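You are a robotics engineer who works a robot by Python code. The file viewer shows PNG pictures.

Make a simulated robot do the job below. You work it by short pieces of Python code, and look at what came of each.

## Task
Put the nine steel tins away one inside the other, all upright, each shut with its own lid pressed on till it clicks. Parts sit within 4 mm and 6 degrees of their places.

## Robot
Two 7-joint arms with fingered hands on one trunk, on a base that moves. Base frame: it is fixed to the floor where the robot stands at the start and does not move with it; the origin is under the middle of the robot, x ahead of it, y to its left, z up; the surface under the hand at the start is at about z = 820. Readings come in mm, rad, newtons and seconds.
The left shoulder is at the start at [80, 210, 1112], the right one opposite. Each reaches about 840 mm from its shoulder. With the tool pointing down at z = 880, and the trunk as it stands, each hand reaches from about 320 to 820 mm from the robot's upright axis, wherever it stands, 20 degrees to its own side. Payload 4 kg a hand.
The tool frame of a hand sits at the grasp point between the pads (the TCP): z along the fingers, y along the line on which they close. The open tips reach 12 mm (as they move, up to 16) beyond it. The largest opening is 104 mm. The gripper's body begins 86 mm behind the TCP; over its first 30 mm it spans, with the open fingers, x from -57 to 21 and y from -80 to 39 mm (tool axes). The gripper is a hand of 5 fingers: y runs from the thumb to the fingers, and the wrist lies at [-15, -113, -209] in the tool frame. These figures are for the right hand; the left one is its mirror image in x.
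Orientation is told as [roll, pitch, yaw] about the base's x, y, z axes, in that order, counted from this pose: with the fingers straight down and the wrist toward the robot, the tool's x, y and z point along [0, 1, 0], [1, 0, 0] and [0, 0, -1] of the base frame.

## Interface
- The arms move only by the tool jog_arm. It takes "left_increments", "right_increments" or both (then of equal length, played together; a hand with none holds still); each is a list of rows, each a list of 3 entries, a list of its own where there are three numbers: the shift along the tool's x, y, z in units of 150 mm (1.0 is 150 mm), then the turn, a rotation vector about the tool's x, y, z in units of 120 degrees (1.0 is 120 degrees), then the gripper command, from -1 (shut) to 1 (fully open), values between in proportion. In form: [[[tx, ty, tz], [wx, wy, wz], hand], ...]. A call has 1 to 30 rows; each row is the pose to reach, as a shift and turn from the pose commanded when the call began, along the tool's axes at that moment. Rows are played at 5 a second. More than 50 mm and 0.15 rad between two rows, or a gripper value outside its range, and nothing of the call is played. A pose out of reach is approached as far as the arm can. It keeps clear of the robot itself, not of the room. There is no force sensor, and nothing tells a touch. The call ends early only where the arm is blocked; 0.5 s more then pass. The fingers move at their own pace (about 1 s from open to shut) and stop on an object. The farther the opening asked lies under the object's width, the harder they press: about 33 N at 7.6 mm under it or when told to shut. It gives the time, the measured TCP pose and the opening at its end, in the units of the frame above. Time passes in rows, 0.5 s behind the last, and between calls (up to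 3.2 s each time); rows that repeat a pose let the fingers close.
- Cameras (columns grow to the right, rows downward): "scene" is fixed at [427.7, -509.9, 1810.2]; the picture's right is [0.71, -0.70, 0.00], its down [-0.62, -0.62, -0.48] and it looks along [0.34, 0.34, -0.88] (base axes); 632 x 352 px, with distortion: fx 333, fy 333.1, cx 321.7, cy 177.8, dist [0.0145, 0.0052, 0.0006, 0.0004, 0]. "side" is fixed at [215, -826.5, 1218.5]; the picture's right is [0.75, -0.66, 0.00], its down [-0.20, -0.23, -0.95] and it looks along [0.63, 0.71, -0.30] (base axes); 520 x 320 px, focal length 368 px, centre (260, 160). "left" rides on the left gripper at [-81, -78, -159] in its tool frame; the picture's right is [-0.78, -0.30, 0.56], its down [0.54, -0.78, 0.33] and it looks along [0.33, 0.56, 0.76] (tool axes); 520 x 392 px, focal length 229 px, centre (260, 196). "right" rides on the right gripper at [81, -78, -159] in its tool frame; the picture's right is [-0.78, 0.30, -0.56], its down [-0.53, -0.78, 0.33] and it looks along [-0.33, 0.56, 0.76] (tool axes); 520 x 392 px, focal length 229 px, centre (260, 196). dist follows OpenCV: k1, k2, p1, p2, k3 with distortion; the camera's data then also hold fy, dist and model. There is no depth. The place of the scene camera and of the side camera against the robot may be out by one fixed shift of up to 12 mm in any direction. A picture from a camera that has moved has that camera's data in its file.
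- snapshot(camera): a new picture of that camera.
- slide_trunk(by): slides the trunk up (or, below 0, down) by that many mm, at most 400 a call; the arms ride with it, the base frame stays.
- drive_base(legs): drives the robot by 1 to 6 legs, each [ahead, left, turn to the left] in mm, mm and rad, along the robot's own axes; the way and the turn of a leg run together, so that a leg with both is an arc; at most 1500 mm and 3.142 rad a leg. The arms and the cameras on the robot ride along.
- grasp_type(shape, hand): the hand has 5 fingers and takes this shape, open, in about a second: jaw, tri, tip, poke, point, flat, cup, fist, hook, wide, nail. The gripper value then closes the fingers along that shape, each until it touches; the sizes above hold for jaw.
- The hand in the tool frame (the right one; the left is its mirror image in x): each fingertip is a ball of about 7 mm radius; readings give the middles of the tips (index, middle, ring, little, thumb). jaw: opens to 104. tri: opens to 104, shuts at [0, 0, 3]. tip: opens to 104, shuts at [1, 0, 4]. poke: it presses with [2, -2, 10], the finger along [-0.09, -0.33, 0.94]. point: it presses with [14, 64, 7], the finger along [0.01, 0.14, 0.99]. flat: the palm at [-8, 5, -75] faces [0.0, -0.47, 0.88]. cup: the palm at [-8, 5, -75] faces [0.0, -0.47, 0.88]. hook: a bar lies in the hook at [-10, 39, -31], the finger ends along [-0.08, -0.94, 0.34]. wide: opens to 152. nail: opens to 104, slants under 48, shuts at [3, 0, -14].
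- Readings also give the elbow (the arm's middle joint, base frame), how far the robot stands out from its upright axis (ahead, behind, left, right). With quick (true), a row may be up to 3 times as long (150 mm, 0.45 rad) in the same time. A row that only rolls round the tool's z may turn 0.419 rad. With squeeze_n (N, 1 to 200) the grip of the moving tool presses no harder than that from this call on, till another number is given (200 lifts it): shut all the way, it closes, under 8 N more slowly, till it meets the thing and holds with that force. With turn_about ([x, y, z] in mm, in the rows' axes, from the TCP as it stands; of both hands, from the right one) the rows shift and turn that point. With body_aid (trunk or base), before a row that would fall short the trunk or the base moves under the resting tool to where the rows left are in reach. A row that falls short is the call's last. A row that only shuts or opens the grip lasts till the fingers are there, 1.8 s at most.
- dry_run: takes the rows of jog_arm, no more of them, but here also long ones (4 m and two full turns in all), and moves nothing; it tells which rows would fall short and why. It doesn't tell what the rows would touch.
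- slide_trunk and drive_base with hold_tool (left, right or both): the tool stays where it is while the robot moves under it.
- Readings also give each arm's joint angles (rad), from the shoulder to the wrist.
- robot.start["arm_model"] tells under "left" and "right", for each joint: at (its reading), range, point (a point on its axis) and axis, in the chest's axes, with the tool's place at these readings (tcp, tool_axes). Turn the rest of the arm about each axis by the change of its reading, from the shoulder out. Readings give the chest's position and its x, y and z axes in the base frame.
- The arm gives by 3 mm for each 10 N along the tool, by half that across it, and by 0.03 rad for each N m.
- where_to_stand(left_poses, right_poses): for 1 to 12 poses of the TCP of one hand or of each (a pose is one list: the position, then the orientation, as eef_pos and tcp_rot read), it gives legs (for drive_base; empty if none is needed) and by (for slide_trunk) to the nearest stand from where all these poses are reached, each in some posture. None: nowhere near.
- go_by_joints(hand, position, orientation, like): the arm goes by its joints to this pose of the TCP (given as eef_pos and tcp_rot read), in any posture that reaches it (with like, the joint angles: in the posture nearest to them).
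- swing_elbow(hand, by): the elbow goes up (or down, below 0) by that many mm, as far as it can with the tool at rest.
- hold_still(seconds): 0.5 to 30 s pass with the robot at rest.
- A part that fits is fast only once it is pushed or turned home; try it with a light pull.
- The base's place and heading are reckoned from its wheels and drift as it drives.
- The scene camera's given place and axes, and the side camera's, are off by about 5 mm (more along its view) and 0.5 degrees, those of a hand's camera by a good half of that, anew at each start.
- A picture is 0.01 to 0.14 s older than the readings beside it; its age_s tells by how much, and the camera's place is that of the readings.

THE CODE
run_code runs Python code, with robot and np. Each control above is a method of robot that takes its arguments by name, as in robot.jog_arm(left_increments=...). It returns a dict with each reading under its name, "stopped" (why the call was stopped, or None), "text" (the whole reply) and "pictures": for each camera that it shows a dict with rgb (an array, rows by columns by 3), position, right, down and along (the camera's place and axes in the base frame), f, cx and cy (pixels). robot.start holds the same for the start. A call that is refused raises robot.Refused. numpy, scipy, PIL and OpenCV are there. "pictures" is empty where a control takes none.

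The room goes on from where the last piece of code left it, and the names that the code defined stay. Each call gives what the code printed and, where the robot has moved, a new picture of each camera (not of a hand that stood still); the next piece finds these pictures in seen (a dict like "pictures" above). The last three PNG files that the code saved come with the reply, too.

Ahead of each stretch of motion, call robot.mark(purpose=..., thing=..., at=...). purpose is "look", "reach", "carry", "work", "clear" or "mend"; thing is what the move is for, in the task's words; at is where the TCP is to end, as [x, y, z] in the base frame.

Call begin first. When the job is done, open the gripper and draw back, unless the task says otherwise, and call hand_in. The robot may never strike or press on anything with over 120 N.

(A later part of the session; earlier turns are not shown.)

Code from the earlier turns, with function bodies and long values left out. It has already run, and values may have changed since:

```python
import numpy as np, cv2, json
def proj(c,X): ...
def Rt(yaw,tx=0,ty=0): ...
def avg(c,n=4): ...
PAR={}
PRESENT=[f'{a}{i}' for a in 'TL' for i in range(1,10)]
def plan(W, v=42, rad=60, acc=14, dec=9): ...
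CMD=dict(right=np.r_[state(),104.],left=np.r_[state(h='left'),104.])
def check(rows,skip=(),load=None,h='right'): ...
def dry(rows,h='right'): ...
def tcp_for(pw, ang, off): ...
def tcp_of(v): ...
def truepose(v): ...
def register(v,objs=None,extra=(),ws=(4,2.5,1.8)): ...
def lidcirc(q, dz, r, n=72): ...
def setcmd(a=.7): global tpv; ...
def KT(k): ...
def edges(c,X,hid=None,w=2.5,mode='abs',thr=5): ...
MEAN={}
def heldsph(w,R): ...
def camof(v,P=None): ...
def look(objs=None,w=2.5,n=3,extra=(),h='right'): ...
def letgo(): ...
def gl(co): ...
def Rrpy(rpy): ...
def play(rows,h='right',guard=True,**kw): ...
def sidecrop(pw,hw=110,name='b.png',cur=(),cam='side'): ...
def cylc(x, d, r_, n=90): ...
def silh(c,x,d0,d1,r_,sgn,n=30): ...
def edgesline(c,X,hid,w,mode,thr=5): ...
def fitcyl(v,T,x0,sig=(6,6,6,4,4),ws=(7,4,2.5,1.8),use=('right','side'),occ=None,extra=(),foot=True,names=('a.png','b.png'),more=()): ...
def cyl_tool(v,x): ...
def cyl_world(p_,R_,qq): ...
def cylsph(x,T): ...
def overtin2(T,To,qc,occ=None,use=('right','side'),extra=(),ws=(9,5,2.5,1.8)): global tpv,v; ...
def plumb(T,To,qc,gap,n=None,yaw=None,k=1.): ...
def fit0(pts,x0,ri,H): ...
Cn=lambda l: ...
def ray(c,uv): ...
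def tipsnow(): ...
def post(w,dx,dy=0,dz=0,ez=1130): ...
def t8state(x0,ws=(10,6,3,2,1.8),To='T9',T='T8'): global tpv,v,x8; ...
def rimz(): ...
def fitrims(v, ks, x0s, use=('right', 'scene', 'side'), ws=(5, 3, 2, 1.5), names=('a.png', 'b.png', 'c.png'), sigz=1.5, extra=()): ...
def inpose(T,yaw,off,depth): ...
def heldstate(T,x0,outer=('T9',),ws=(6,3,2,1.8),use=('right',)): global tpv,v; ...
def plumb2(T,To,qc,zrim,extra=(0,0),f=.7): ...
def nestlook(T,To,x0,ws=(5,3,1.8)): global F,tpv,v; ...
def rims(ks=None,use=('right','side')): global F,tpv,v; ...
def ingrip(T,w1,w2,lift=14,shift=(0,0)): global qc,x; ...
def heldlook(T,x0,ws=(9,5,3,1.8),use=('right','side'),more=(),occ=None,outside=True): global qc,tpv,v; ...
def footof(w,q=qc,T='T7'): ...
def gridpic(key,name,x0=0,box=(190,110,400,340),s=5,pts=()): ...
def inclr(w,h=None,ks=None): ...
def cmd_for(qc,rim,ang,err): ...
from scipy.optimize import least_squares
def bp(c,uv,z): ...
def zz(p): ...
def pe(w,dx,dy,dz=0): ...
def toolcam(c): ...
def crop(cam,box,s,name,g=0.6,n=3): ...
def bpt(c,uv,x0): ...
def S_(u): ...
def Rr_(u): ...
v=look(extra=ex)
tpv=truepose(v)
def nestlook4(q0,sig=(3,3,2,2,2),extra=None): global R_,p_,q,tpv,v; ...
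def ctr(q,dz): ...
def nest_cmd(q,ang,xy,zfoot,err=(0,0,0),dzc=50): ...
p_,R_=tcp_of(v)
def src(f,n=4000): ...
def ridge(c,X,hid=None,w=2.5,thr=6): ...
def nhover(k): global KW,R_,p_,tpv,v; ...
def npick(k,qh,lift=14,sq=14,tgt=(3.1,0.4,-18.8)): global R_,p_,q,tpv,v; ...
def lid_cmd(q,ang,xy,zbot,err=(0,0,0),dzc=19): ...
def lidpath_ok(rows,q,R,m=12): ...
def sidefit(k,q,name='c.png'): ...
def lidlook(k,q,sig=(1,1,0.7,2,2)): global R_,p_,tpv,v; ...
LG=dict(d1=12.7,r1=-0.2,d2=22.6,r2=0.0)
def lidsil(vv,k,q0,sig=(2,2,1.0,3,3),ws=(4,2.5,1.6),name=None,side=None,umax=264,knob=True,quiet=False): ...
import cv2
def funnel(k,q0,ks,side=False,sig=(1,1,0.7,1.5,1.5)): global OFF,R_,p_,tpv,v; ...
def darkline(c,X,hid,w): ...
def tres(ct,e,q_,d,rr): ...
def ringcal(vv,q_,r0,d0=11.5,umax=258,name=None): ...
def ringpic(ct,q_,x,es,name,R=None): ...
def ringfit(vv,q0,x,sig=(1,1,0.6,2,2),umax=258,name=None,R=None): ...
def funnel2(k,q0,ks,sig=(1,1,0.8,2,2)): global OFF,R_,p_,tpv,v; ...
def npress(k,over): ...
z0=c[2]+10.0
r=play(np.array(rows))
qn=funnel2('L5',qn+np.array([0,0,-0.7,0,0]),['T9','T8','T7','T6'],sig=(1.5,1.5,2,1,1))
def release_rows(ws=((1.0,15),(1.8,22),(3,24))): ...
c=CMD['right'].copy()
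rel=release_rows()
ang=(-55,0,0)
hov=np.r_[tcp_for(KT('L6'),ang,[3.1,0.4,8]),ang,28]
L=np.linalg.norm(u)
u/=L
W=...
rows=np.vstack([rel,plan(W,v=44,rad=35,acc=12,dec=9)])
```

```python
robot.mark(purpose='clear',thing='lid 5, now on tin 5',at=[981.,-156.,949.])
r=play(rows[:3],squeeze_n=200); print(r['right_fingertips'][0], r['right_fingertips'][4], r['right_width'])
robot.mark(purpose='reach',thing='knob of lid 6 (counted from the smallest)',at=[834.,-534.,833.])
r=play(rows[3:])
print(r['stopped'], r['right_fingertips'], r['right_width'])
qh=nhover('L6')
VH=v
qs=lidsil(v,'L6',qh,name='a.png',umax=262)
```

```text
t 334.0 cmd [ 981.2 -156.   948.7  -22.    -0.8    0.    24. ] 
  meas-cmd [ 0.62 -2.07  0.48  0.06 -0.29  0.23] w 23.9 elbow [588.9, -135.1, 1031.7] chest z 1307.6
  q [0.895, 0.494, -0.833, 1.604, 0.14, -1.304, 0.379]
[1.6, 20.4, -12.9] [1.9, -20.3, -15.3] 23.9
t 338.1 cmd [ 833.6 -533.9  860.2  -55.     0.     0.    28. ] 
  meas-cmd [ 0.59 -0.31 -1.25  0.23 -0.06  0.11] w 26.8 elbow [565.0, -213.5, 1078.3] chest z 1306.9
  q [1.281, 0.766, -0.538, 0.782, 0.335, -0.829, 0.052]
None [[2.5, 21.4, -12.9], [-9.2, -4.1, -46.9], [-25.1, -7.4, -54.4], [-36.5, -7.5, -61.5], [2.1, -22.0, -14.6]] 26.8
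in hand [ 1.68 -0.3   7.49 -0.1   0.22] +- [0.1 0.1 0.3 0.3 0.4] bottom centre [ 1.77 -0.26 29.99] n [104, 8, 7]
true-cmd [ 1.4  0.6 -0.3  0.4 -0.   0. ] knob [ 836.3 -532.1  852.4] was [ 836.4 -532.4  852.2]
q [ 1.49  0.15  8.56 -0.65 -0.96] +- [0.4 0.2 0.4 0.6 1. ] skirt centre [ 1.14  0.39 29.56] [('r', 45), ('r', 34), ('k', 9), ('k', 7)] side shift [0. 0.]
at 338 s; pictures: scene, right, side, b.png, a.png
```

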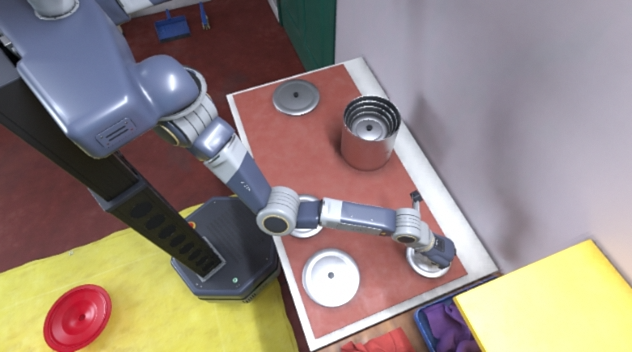

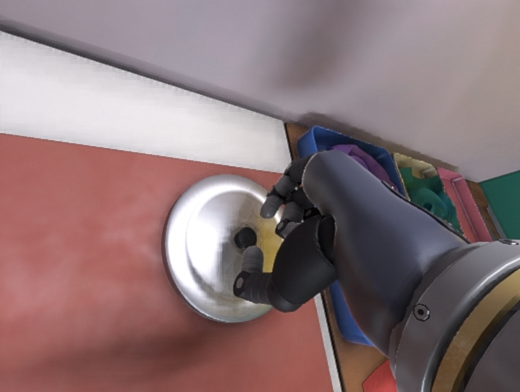

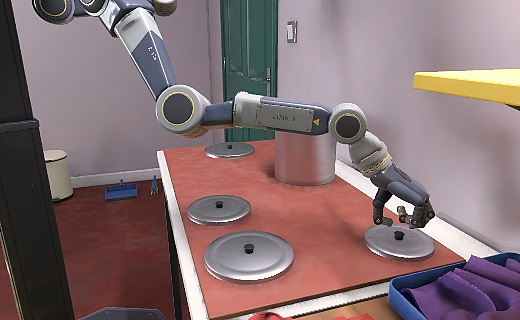

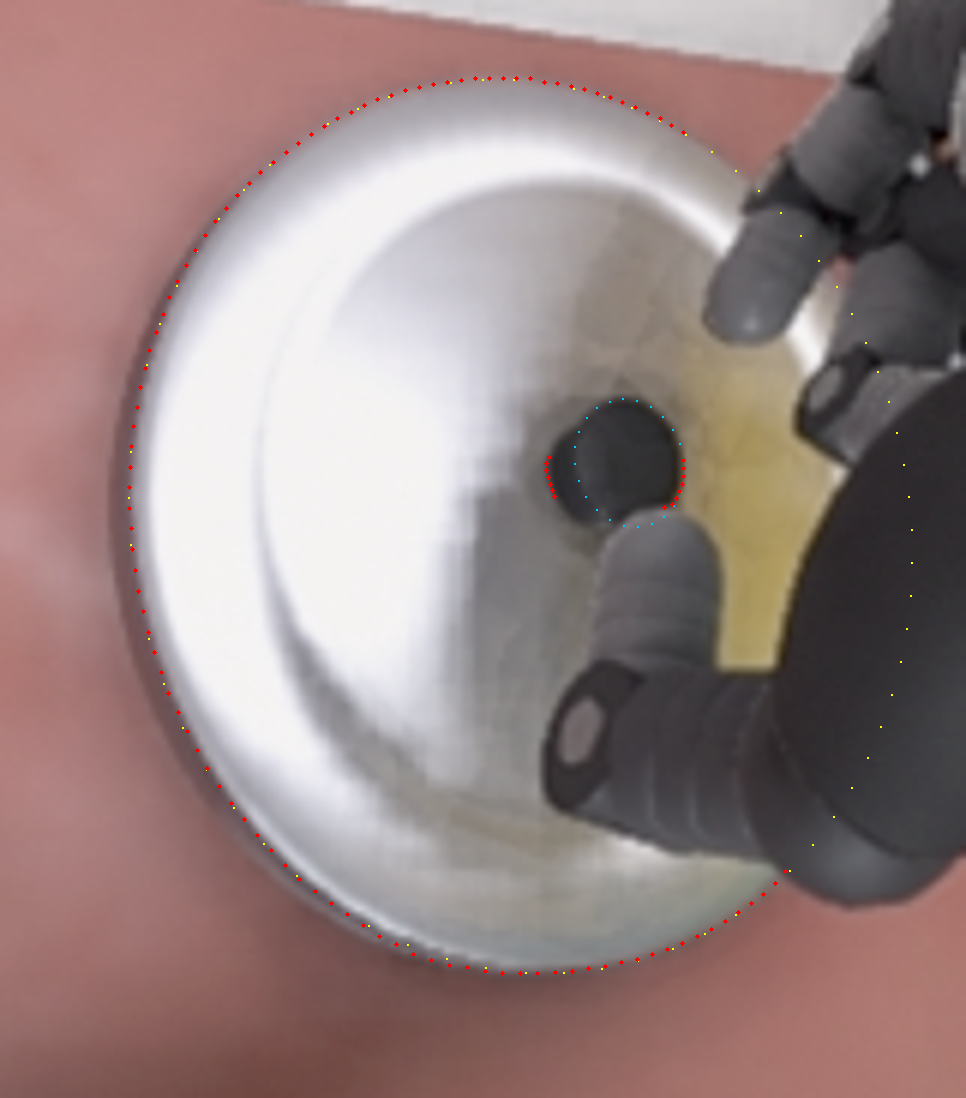

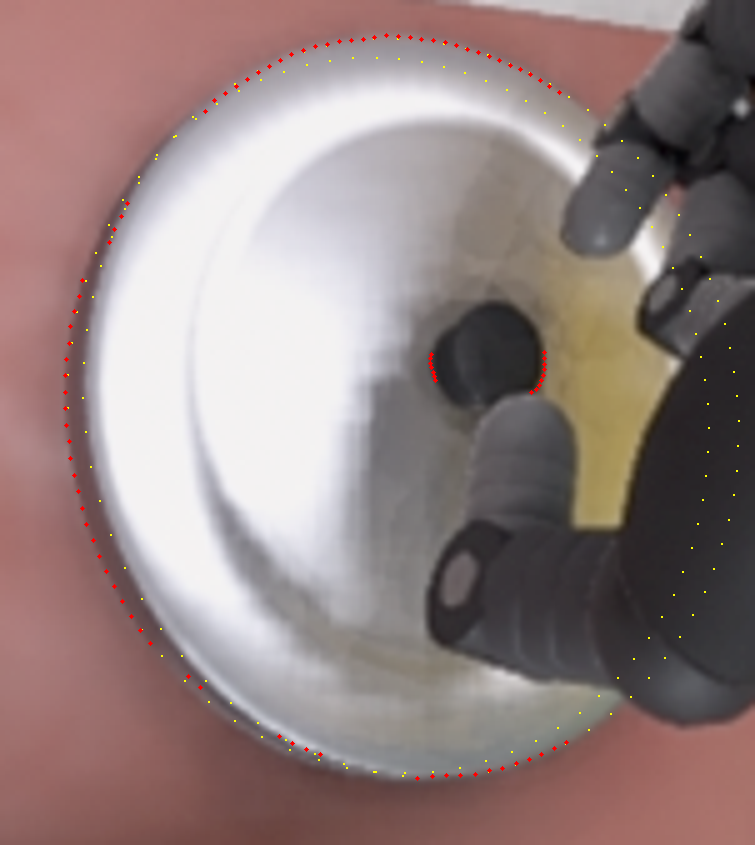

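```python
def ngrip(k,qh,sq=14,tgt=(2.8,0.2,-18.8)):
    c=CMD['right'].copy(); a=c.copy()
    a[:3]+=Rt(*c[3:6])@(qh[:3]-np.array(tgt))
    rows=[]
    for s,sx in ((0.14,.55),(0.42,1),(0.7,1),(0.9,1),(1,1)):
        b=c+(a-c)*sx; b[2]=c[2]+(a[2]-c[2])*s; rows.append(b)
    b=a.copy(); b[6]=0
    rows+= [b.copy(),b+np.array([0,0,.3,0,0,0,0]),b+np.array([0,0,.6,0,0,0,0])]
    r=play(np.array(rows),squeeze_n=sq)
    print(r['stopped'], r['right_fingertips'][0], r['right_fingertips'][4], r['right_width'])
    return 9<r['right_width']<16.5
QN=np.array([3.0,0.3,-17.6,1.2,0])
def lidcarry(k,yaw,zbot=1030,via=None):
    global rows
    T='T'+k[1]; R=PAR[k][2]; setcmd(0.5); c=CMD['right'].copy()
    w1=lid_cmd(QN,(yaw,-1.2,0),PAR[T][:2],zbot,err=(-0.5,0,0))
    u=(w1[:2]-c[:2]); L=np.linalg.norm(u); u/=L; far=88+R+48
    f=lambda s: c[3:6]+(w1[3:6]-c[3:6])*s
    d2=max(L-far,30)
    W=[c,np.r_[c[:2]+u*min(8,d2*.1),c[2]+30,f(0.02),0],np.r_[c[:2]+u*d2,w1[2]+7,f(0.25+0.5*d2/L),0],w1]
    rows=plan(W,v=40,rad=60,acc=9,dec=9)
    return lidpath_ok(rows,QN,R)
ok=ngrip('L6',qh)
if ok:
    if 'L6' in PRESENT: PRESENT.remove('L6')
    ok=lidcarry('L6',-22); print(len(rows),ok); print(np.round(rows[:4],1))
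if ok:
    robot.mark(purpose='carry',thing='lid 6 onto tin 6 (counted from the smallest)',at=[982.,-157.,961.])
    r=play(rows); print(r['stopped'], r['right_fingertips'][0], r['right_fingertips'][4], r['right_width'])
    ex=lidlook('L6',QN)
    cS=camof(dict(cam='side',c=avg('side',4)))
    q=lidsil(v,'L6',QN,name='b.png',side=cS)
    cS=sidefit('L6',q)
    RING=ringcal(v,q,47,d0=13,name='a.png')
```

```text
t 341.2 cmd [ 832.4 -534.1  834.5  -55.     0.     0.     0. ] 
  meas-cmd [-0.21 -1.17  0.24  0.23 -0.17  0.11] w 12.2 elbow [566.1, -212.6, 1076.8] chest z 1306.9
  q [1.264, 0.761, -0.531, 0.702, 0.344, -0.749, 0.033]
None [3.3, 13.2, -14.2] [2.9, -15.6, -14.5] 12.2
17 True
[[ 834.2 -532.5  851.7  -54.9   -0.     0.     0. ]
 [ 836.1 -527.7  863.6  -54.5   -0.     0.     0. ]
 [ 840.6 -516.4  881.1  -53.5   -0.1    0.     0. ]
 [ 848.1 -497.4  902.6  -51.8   -0.1    0.     0. ]]
t 345.7 cmd [ 982.5 -156.9 1034.9  -22.    -1.2    0.     0. ] 
  meas-cmd [ -1.49  -0.59 -11.1   -0.06  -0.     0.23] w 11.6 elbow [618.1, -162.4, 1056.9] chest z 1306.5
  q [0.867, 0.654, -0.796, 1.703, 0.239, -1.517, 0.419]
None [3.6, 11.9, -14.0] [2.1, -14.1, -15.9] 11.6
true-cmd [-2.4 -0.6 -9.8  0.1  0.   0.2] lid centre [ 981.1 -154.7 1023.7] bottom [ 981.1 -154.6 1020.2]
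q [  3.88   3.14 -15.61   1.87  -1.52] +- [0.2 0.1 0.4 0.3 0.4] skirt centre [3.32 2.45 5.37] [('r', 36), ('r', 47), ('s', 46), ('s', 82), ('k', 9)] side shift [-0.3 -0.5]
ring dz,r [13.   46.14] 1 rms px 0.0
at 346 s; pictures: scene, right, side, b.png, c.png, a.png
```

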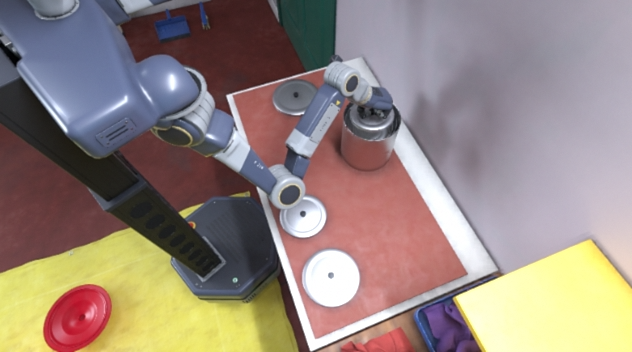

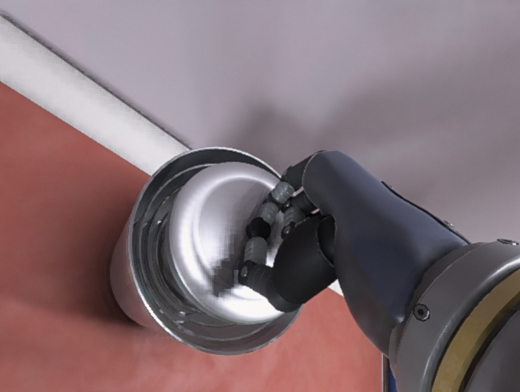

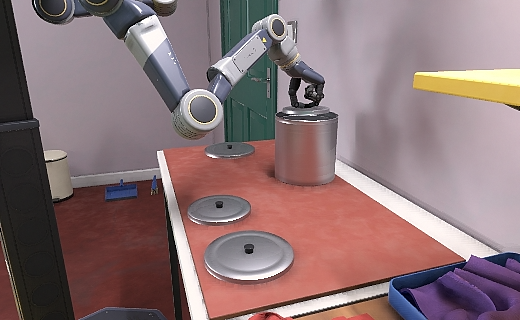

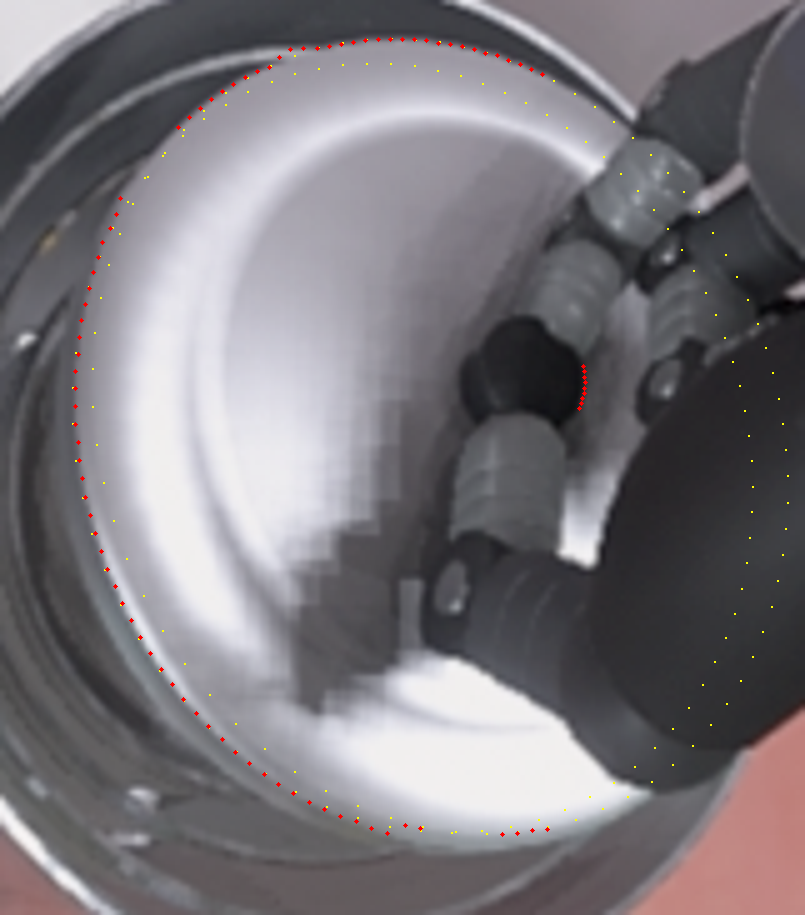

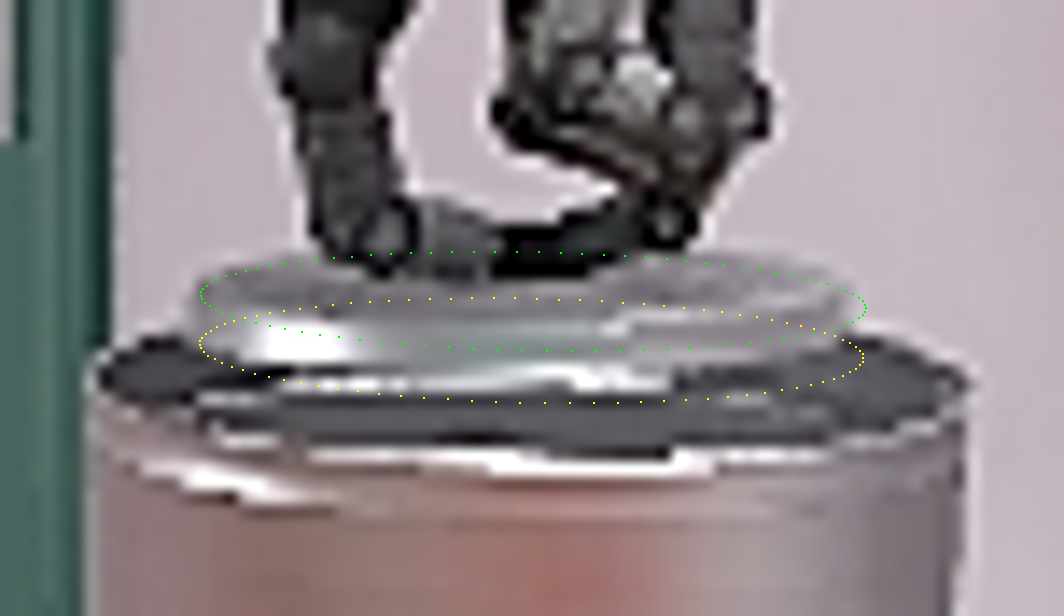

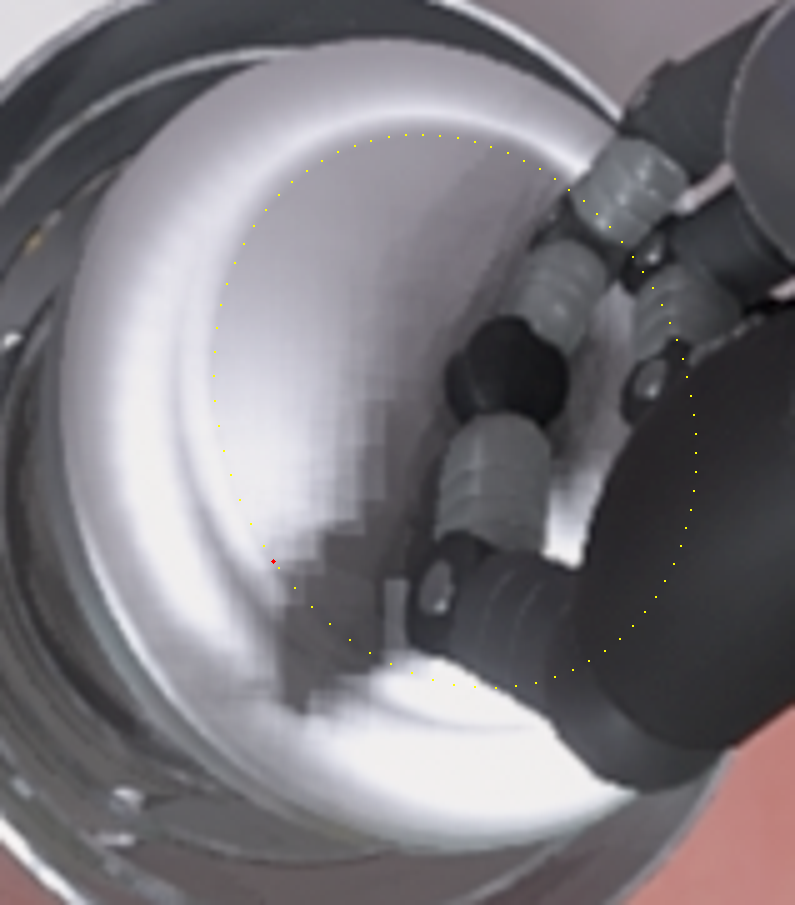

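```python
setcmd(0.9)
def knobobs(ct,q_,w):
    obs=[]
    for d,rr,a0,a1 in ((0.5,9.2,-10,50),(0.5,9.2,-165,-100),(10.5,7.3,150,200)):
        X=lidcirc(q_,d,rr,72); pp=proj(ct,X); dv=pp-pp.mean(0); an=np.degrees(np.arctan2(dv[:,1],dv[:,0]))
        hid=~(((an-a0)%360)<(a1-a0))
        if a0==-165: hid|=pp[:,1]>proj(ct,lidcirc(q_,10.5,7.3,36))[:,1].min()-1
        e=edges(ct,X,hid,min(w,2.5),'up')
        if len(e)>2: obs.append((e,d,rr,0.45))
    return obs
def lidfit(vv,k,q0,sig=(1.5,1.0,0.6,2,2.5),ws=(3,2,1.3),name='b.png',side=None,umax=264,top_all=True,bottom=True,mode='abs'):
    ct=camof(dict(cam='right',c=toolcam(vv['c']))); R=MEAN[k][2]; q0=np.array(q0,float); q_=q0.copy(); P_,RR=tcp_of(vv); sh=np.zeros(2)
    A=[(LG['d1'],R+LG['r1']),(LG['d2'],R+LG['r2'])]
    for w in ws:
        obs=knobobs(ct,q_,w); nk=len(obs); so_=[]
        PP=[proj(ct,lidcirc(q_,d,rr,180)) for d,rr in A]
        for i,(d,rr) in enumerate(A):
            ins=np.array([cv2.pointPolygonTest(PP[1-i].astype(np.float32),(float(a),float(b)),True) for a,b in PP[i]])
            hid=PP[i][:,0]>umax
            if i==0: hid|=(ins>-0.8)&((ins<2.5)|(not top_all))
            else: hid|=(ins>-2.5)|(not bottom)
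            e=edges(ct,lidcirc(q_,d,rr,180),hid,w if i==0 else min(w,1.6),mode,6)
            if len(e)>3: obs.append((e,d,rr,0.5 if i==0 else 0.7))
        if side is not None:
            PS=[proj(side,P_+lidcirc(q_,d,rr,160)@RR.T) for d,rr in A]
            for i,(d,rr) in enumerate(A):
                ins=np.array([cv2.pointPolygonTest(PS[1-i].astype(np.float32),(float(a),float(b)),True) for a,b in PS[i]])
                hid=(ins>-0.5)|(np.abs(PS[i][:,0]-PS[i][:,0].mean())<19*(i==0))
                e=edges(side,P_+lidcirc(q_,d,rr,160)@RR.T,hid,1.2,'abs',7)
                if len(e)>3: so_.append((e,d,rr))
        def res(p):
            o=[(p[:5]-q0)/np.array(sig),p[5:]/0.35]+[tres(ct,e,p[:5],d,rr)/sg*min(1,np.sqrt(20/len(e))) for e,d,rr,sg in obs]
            for e,d,rr in so_:
                pp=proj(side,P_+lidcirc(p[:5],d,rr,720)@RR.T)+p[5:]; j=((e[:,None]-pp[None])**2).sum(2).argmin(1); t=pp[(j+1)%720]-pp[j-1]; t/=np.linalg.norm(t,axis=1)[:,None]
                dd=e-pp[j]; o.append((dd[:,0]*t[:,1]-dd[:,1]*t[:,0])/0.6*min(1,np.sqrt(15/len(e))))
            return np.concatenate(o)
        so=least_squares(res,np.r_[q_,sh]+1e-3,loss='soft_l1',f_scale=0.8); q_=so.x[:5]; sh=so.x[5:]
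    print('q',np.round(q_,2),'+-',np.round(np.sqrt(np.diag(np.linalg.inv(so.jac.T@so.jac)))[:5],1),'skirt centre',np.round(ctr(q_,21),2),[len(o[0]) for o in obs],[len(o[0]) for o in so_],np.round(sh,1))
    if name: ringpic(ct,q_,(10.5,7.3),[o[0] for o in obs],name,R)
    return q_
q1=lidfit(VH,'L6',qh,name=None)
q1=lidfit(v,'L6',QN,name='a.png')
q2=lidfit(v,'L6',QN,name=None,bottom=False)
q3=lidfit(v,'L6',QN,name='b.png',side=cS)
cS=sidefit('L6',q3)
```

```text
q [1.42 0.29 8.04 0.59 0.65] +- [0.1 0.1 0.3 0.4 0.6] skirt centre [ 1.66  0.08 29.04] [12, 9, 8, 83, 34] [] [0. 0.]
q [  5.66   0.43 -17.69   1.73  -2.15] +- [0.1 0.1 0.3 0.4 0.6] skirt centre [ 4.88 -0.2   3.28] [12, 11, 8, 76, 34] [] [0. 0.]
q [  5.57   0.64 -17.44   1.05  -3.08] +- [0.1 0.1 0.3 0.4 0.6] skirt centre [4.44 0.25 3.52] [12, 11, 8, 74] [] [0. 0.]
q [  5.7    0.39 -17.68   1.23  -2.68] +- [0.1 0.1 0.3 0.3 0.4] skirt centre [ 4.71 -0.06  3.3 ] [12, 11, 8, 75, 33] [57, 97] [ 0.1 -0.2]
at 346 s; pictures: a.png, b.png, c.png
```

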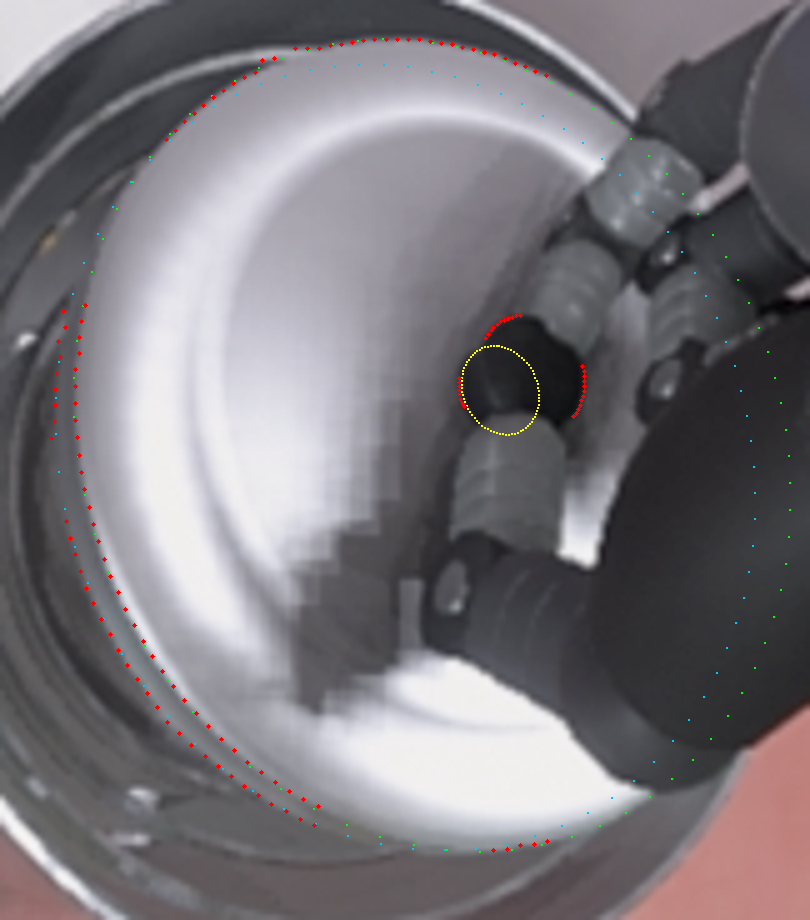

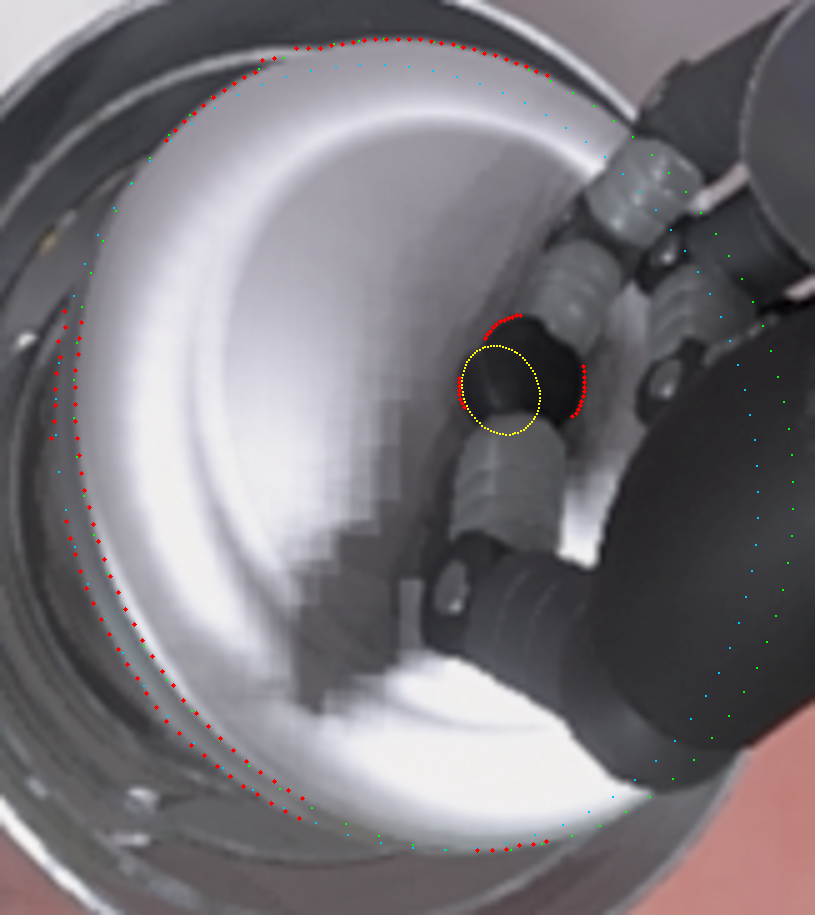

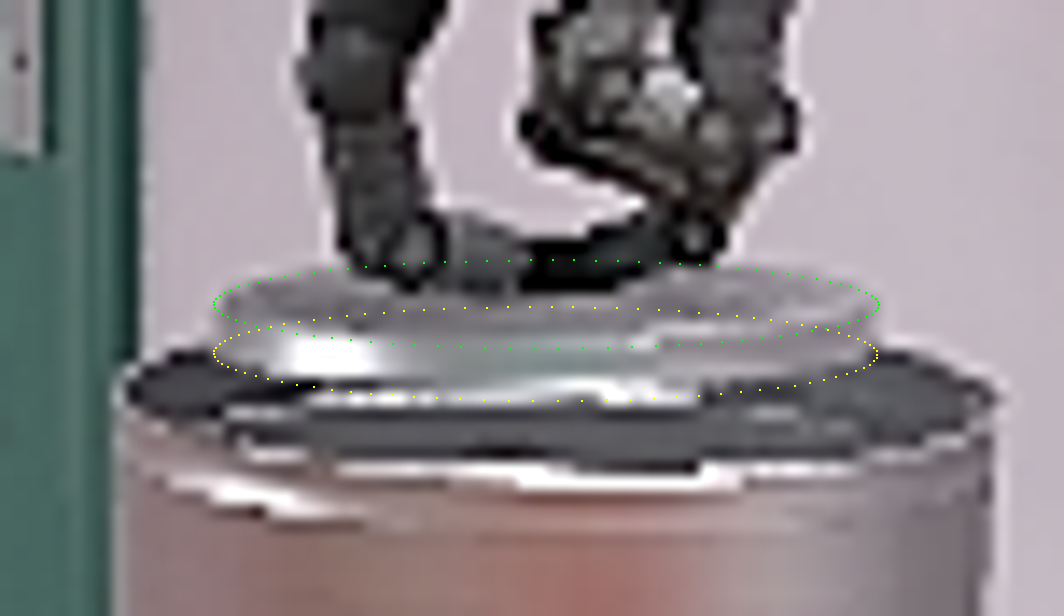

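```python
q=np.array([5.65,0.3,-17.8,0.9,-2.7])
c=CMD['right'].copy(); err=tpv[:3]-c[:3]
w3=lid_cmd(q,(-22,-0.9,2.5),PAR['T6'][:2]+np.array([0.1,0.3]),PAR['T7'][2]+4.5,err=err+np.array([0.3,0.2,0]),dzc=21); print(np.round(w3,1))
Wa=w3.copy(); Wa[2]=c[2]-16
rows=plan([c,Wa,w3],v=14,rad=8,acc=5,dec=4.5)
r=play(rows); print(r['stopped'], r['right_fingertips'][0], r['right_fingertips'][4], r['right_width'])
def funnel3(k,q0,ks,sig=(1.2,0.7,0.5,1.2,1.8),**kw):
    global v,tpv,p_,R_,OFF,FF
    w=CMD['right']; R=PAR[k][2]; ex=heldsph(np.r_[w[:2],w[2]+17,w[3:]],R)
    v=look(extra=ex); register(v,extra=ex); tpv=truepose(v); p_,R_=tcp_of(v)
    qn=lidfit(v,k,q0,sig=sig,name='b.png',**kw)
    low=[t for t in ks if PAR[t][2]<(p_+R_@ctr(qn,12))[2]]
    FF=fitrims(v,ks,[PAR[t] for t in ks],use=('right',),names=('a.png',),sigz=.25,ws=(3,2,1.5),extra=ex if low else ())
    use=[t for t in ks if t!='T9' or len(ks)==1][:2]
    OFF=np.mean([FF[t][:3]-PAR[t][:3] for t in use],0)
    T='T'+k[1]; cen=p_+R_@ctr(qn,21)-OFF; bot=p_+R_@ctr(qn,23.3)-OFF; ax=R_@(ctr(qn,100)-ctr(qn,0))
    print('true-cmd',np.round(tpv-w[:6],1),'frame off',np.round(OFF,2))
    print('skirt - tin',np.round(cen[:2]-PAR[T][:2],2),'by old q',np.round(p_+R_@ctr(q0,21)-OFF-PAR[T][:3],2)[:2],'bottom - rim',round(bot[2]-PAR[T][2],2),'world tilt',np.round(np.degrees(ax[:2]/100),1))
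    return qn
qn=funnel3('L6',q,['T9','T8'])
```

```text
[ 981.3 -158.4  989.8  -22.    -0.9    2.5    0. ]
t 347.2 cmd [ 981.3 -158.4  989.8  -22.    -0.9    2.5    0. ] 
  meas-cmd [ 0.92 -1.12 -4.15 -0.21 -0.07 -0.09] w 11.5 elbow [599.1, -150.2, 1046.1] chest z 1306.5
  q [0.895, 0.564, -0.801, 1.655, 0.223, -1.398, 0.386]
None [3.6, 11.9, -14.0] [2.1, -14.1, -15.9] 11.5
q [  5.68   0.62 -17.64   1.54  -2.5 ] +- [0.1 0.1 0.3 0.4 0.5] skirt centre [4.76 0.06 3.34] [12, 11, 8, 75, 34] [] [0. 0.]
T9 [ 983.16 -153.13 1012.63] +- [0.27 0.16 0.45] [('right', 64)]
T8 [ 982.18 -153.24  996.54] +- [0.13 0.14 0.27] [('right', 83)]
true-cmd [-0.1  0.4 -3.   0.   0.  -0.3] frame off [-1.02 -0.19  0.44]
skirt - tin [1.1  0.76] by old q [0.98 0.69] bottom - rim 16.65 world tilt [-0.7 -0. ]
at 347 s; pictures: scene, right, side, b.png, a.png
```

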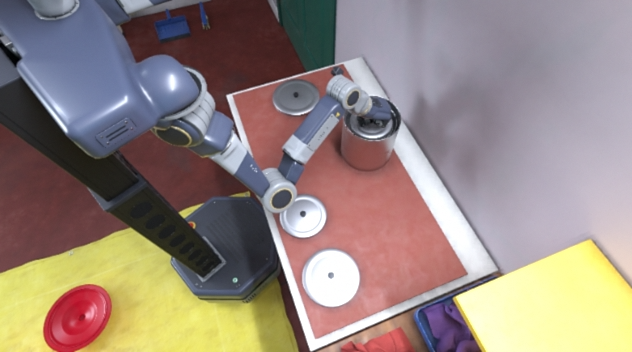

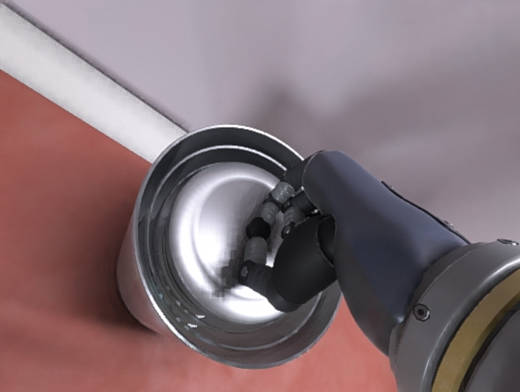

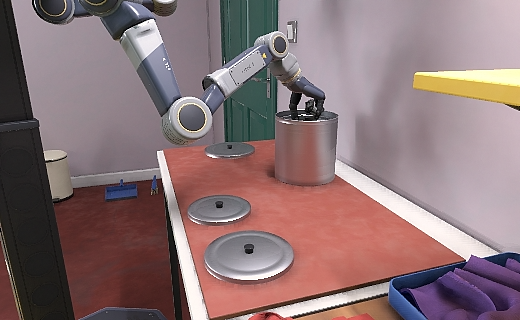

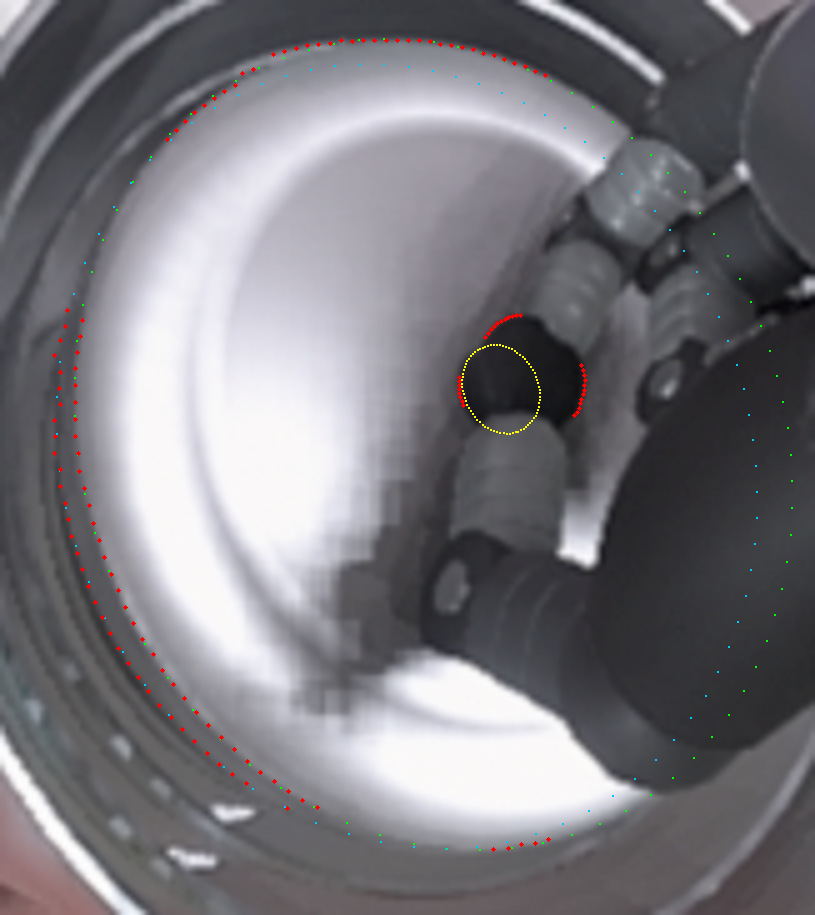

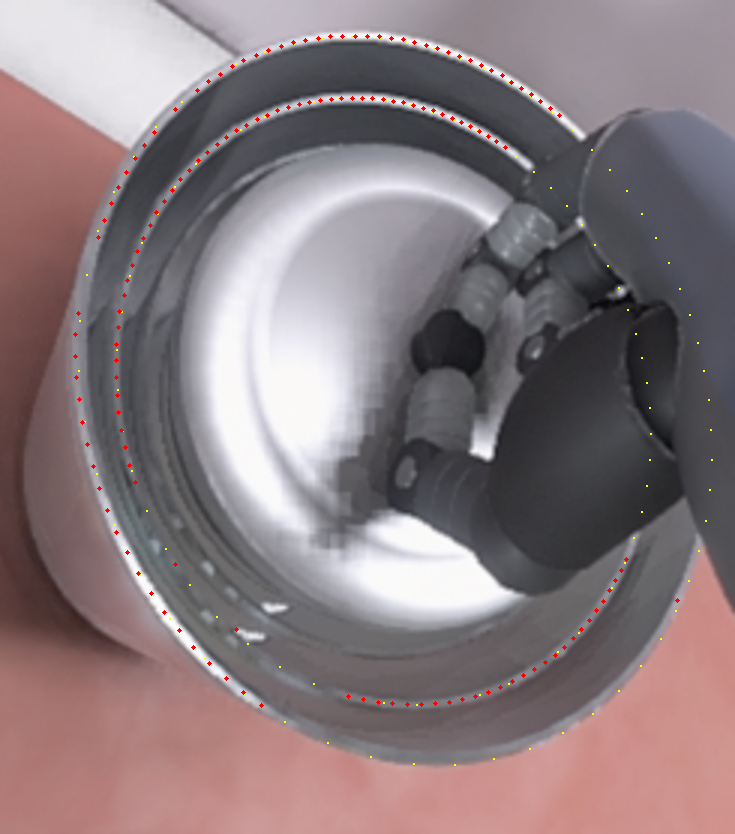

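```python
def nseat(dx,dy,dz,tilt=None):
    c=CMD['right'].copy(); a=c.copy()
    if tilt is not None:
        a[4:6]+=tilt; a[:3]+=Rt(*c[3:6])@ctr(q,21)-Rt(*a[3:6])@ctr(q,21)
    a[0]+=dx; a[1]+=dy; a[2]-=dz
    prof=((0.03,.7),(0.13,1),(0.33,1),(0.55,1),(0.73,1),(0.86,1),(0.95,1),(1,1)) if dz>12 else ((0.03,.7),(0.2,1),(0.5,1),(0.8,1),(1,1))
    rows=[]
    for s,sx in prof:
        b=c+(a-c)*sx; b[2]=c[2]+(a[2]-c[2])*s; rows.append(b)
    r=play(np.array(rows)); print(r['stopped'], r['right_fingertips'][0], r['right_fingertips'][4], r['right_width'])
    return r
q=qn.copy()
r=nseat(-1.05,-0.65,21.0)
qn=funnel3('L6',q,['T9','T8','T7'],sig=(1,0.6,0.5,1,1.2),bottom=False)
```

```text
t 349.0 cmd [ 980.2 -159.   968.8  -22.    -0.9    2.5    0. ] 
  meas-cmd [ 0.87 -1.77 -3.05 -0.21 -0.07 -0.09] w 11.4 elbow [588.7, -139.2, 1039.9] chest z 1306.9
  q [0.908, 0.518, -0.808, 1.627, 0.201, -1.337, 0.368]
None [3.6, 11.9, -14.0] [2.3, -14.1, -14.2] 11.4
q [  5.35   0.73 -16.92   0.47  -4.04] +- [0.1 0.1 0.3 0.4 0.6] skirt centre [3.87 0.56 4.02] [12, 11, 8, 74] [] [0. 0.]
T9 [ 984.08 -153.45 1012.11] +- [0.2  0.12 0.23] [('right', 66)]
T8 [ 983.75 -153.23  995.46] +- [0.12 0.13 0.23] [('right', 84)]
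T7 [ 983.9  -153.28  979.47] +- [0.14 0.14 0.31] [('right', 76)]
true-cmd [ 1.5 -0.2 -4.   0.   0.1 -0.2] frame off [ 0.57 -0.18 -0.49]
skirt - tin [ 0.17 -1.47] by old q [ 0.02 -0.47] bottom - rim -5.15 world tilt [-0.3 -1.8]
at 349 s; pictures: scene, right, side, b.png, a.png
```

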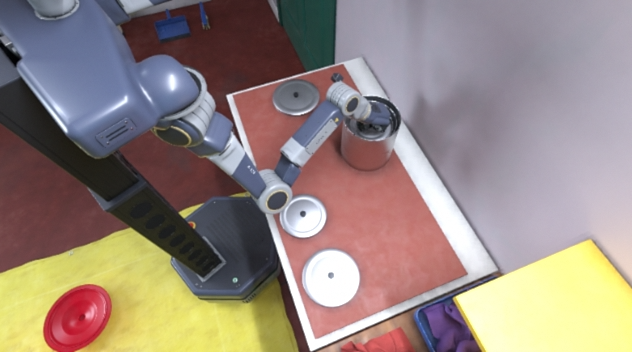

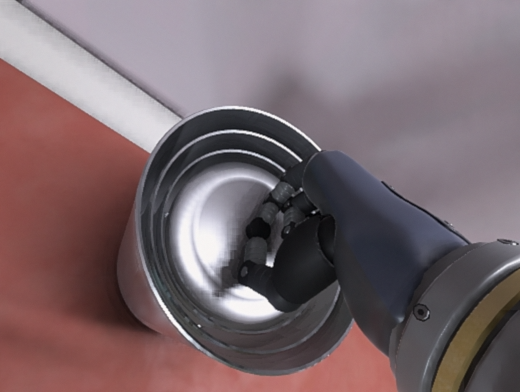

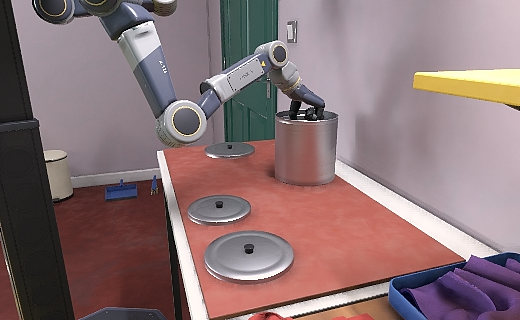

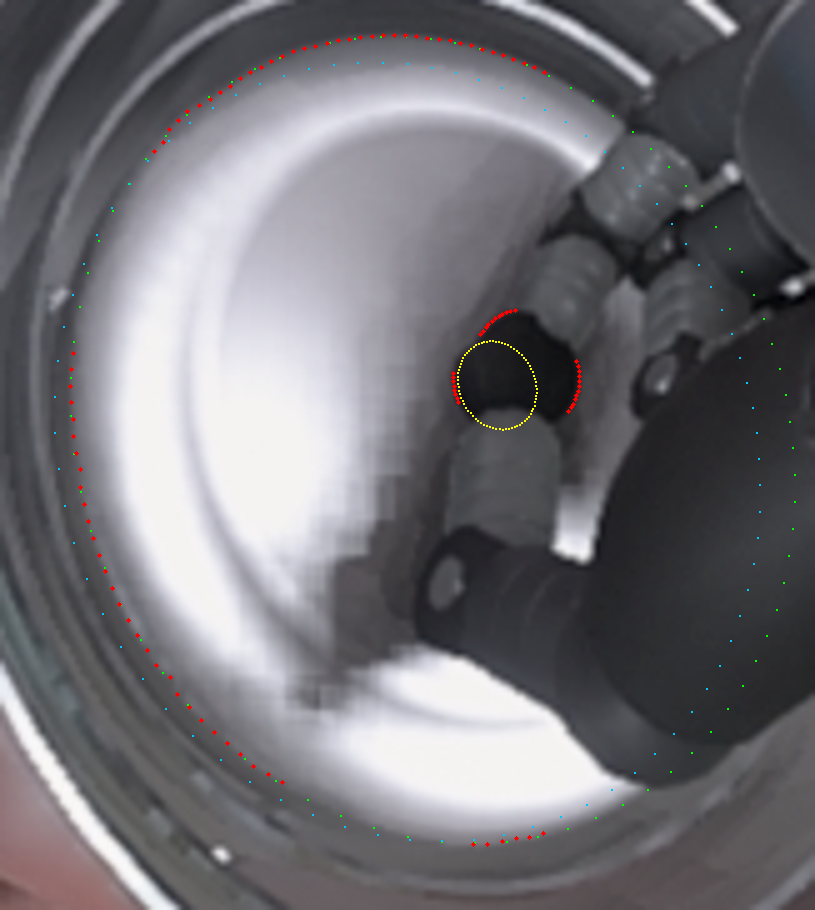

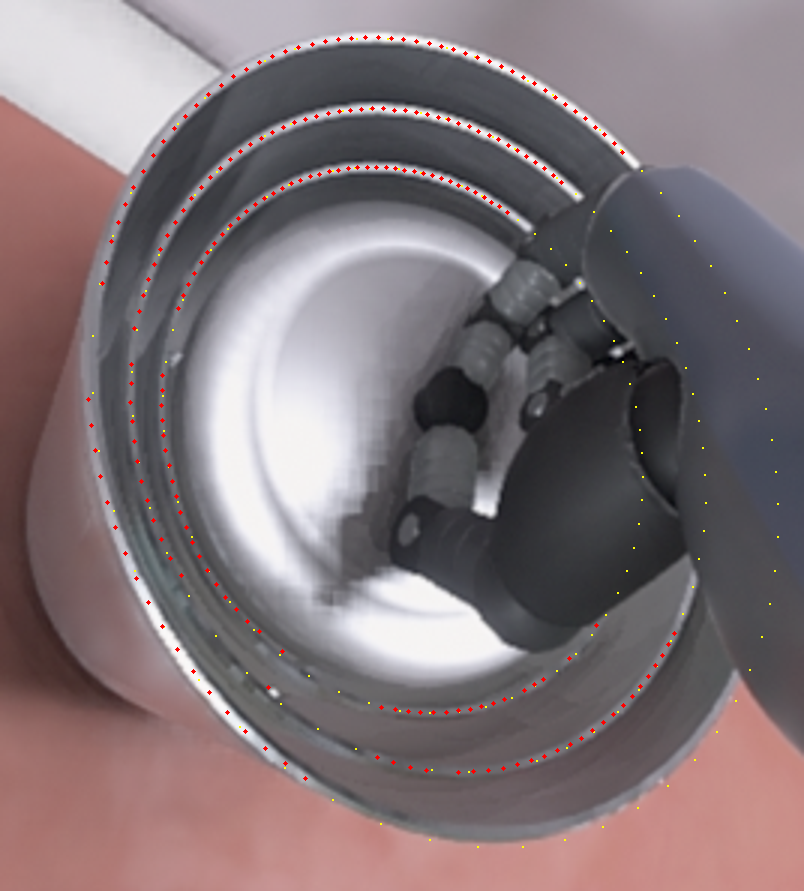

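```python
r=npress('L6',13.5)
qn=funnel3('L6',q+np.array([0,0,-0.6,0,0]),['T9','T8','T7'],sig=(1,0.6,0.8,1,1.2),bottom=False)
```

```text
t 350.0 cmd [ 980.2 -159.   955.3  -22.    -0.9    2.5    0. ] 
  meas-cmd [ 1.57 -1.17  5.95  0.03 -0.76 -0.04] w 12.3 elbow [588.6, -139.3, 1035.9] chest z 1306.3
  q [0.908, 0.506, -0.808, 1.614, 0.19, -1.306, 0.365]
None [3.6, 11.9, -14.0] [3.5, -14.4, -15.4] 12.3
q [  5.     1.15 -16.73   0.82  -3.08] +- [0.2 0.2 0.4 0.4 0.5] skirt centre [3.87 0.85 4.24] [12, 11, 8, 69] [] [0. 0.]
T9 [ 983.   -153.35 1012.86] +- [0.2  0.13 0.3 ] [('right', 68)]
T8 [ 982.19 -153.24  996.66] +- [0.12 0.12 0.22] [('right', 78)]
T7 [ 982.39 -153.27  980.44] +- [0.14 0.15 0.29] [('right', 70)]
true-cmd [ 0.7  0.5  7.1 -0.  -0.6 -0.1] frame off [-0.96 -0.18  0.6 ]
skirt - tin [ 1.21 -0.9 ] by old q [0.75 0.18] bottom - rim -8.84 world tilt [ 0.4 -0.9]
at 350 s; pictures: scene, right, side, b.png, a.png
```

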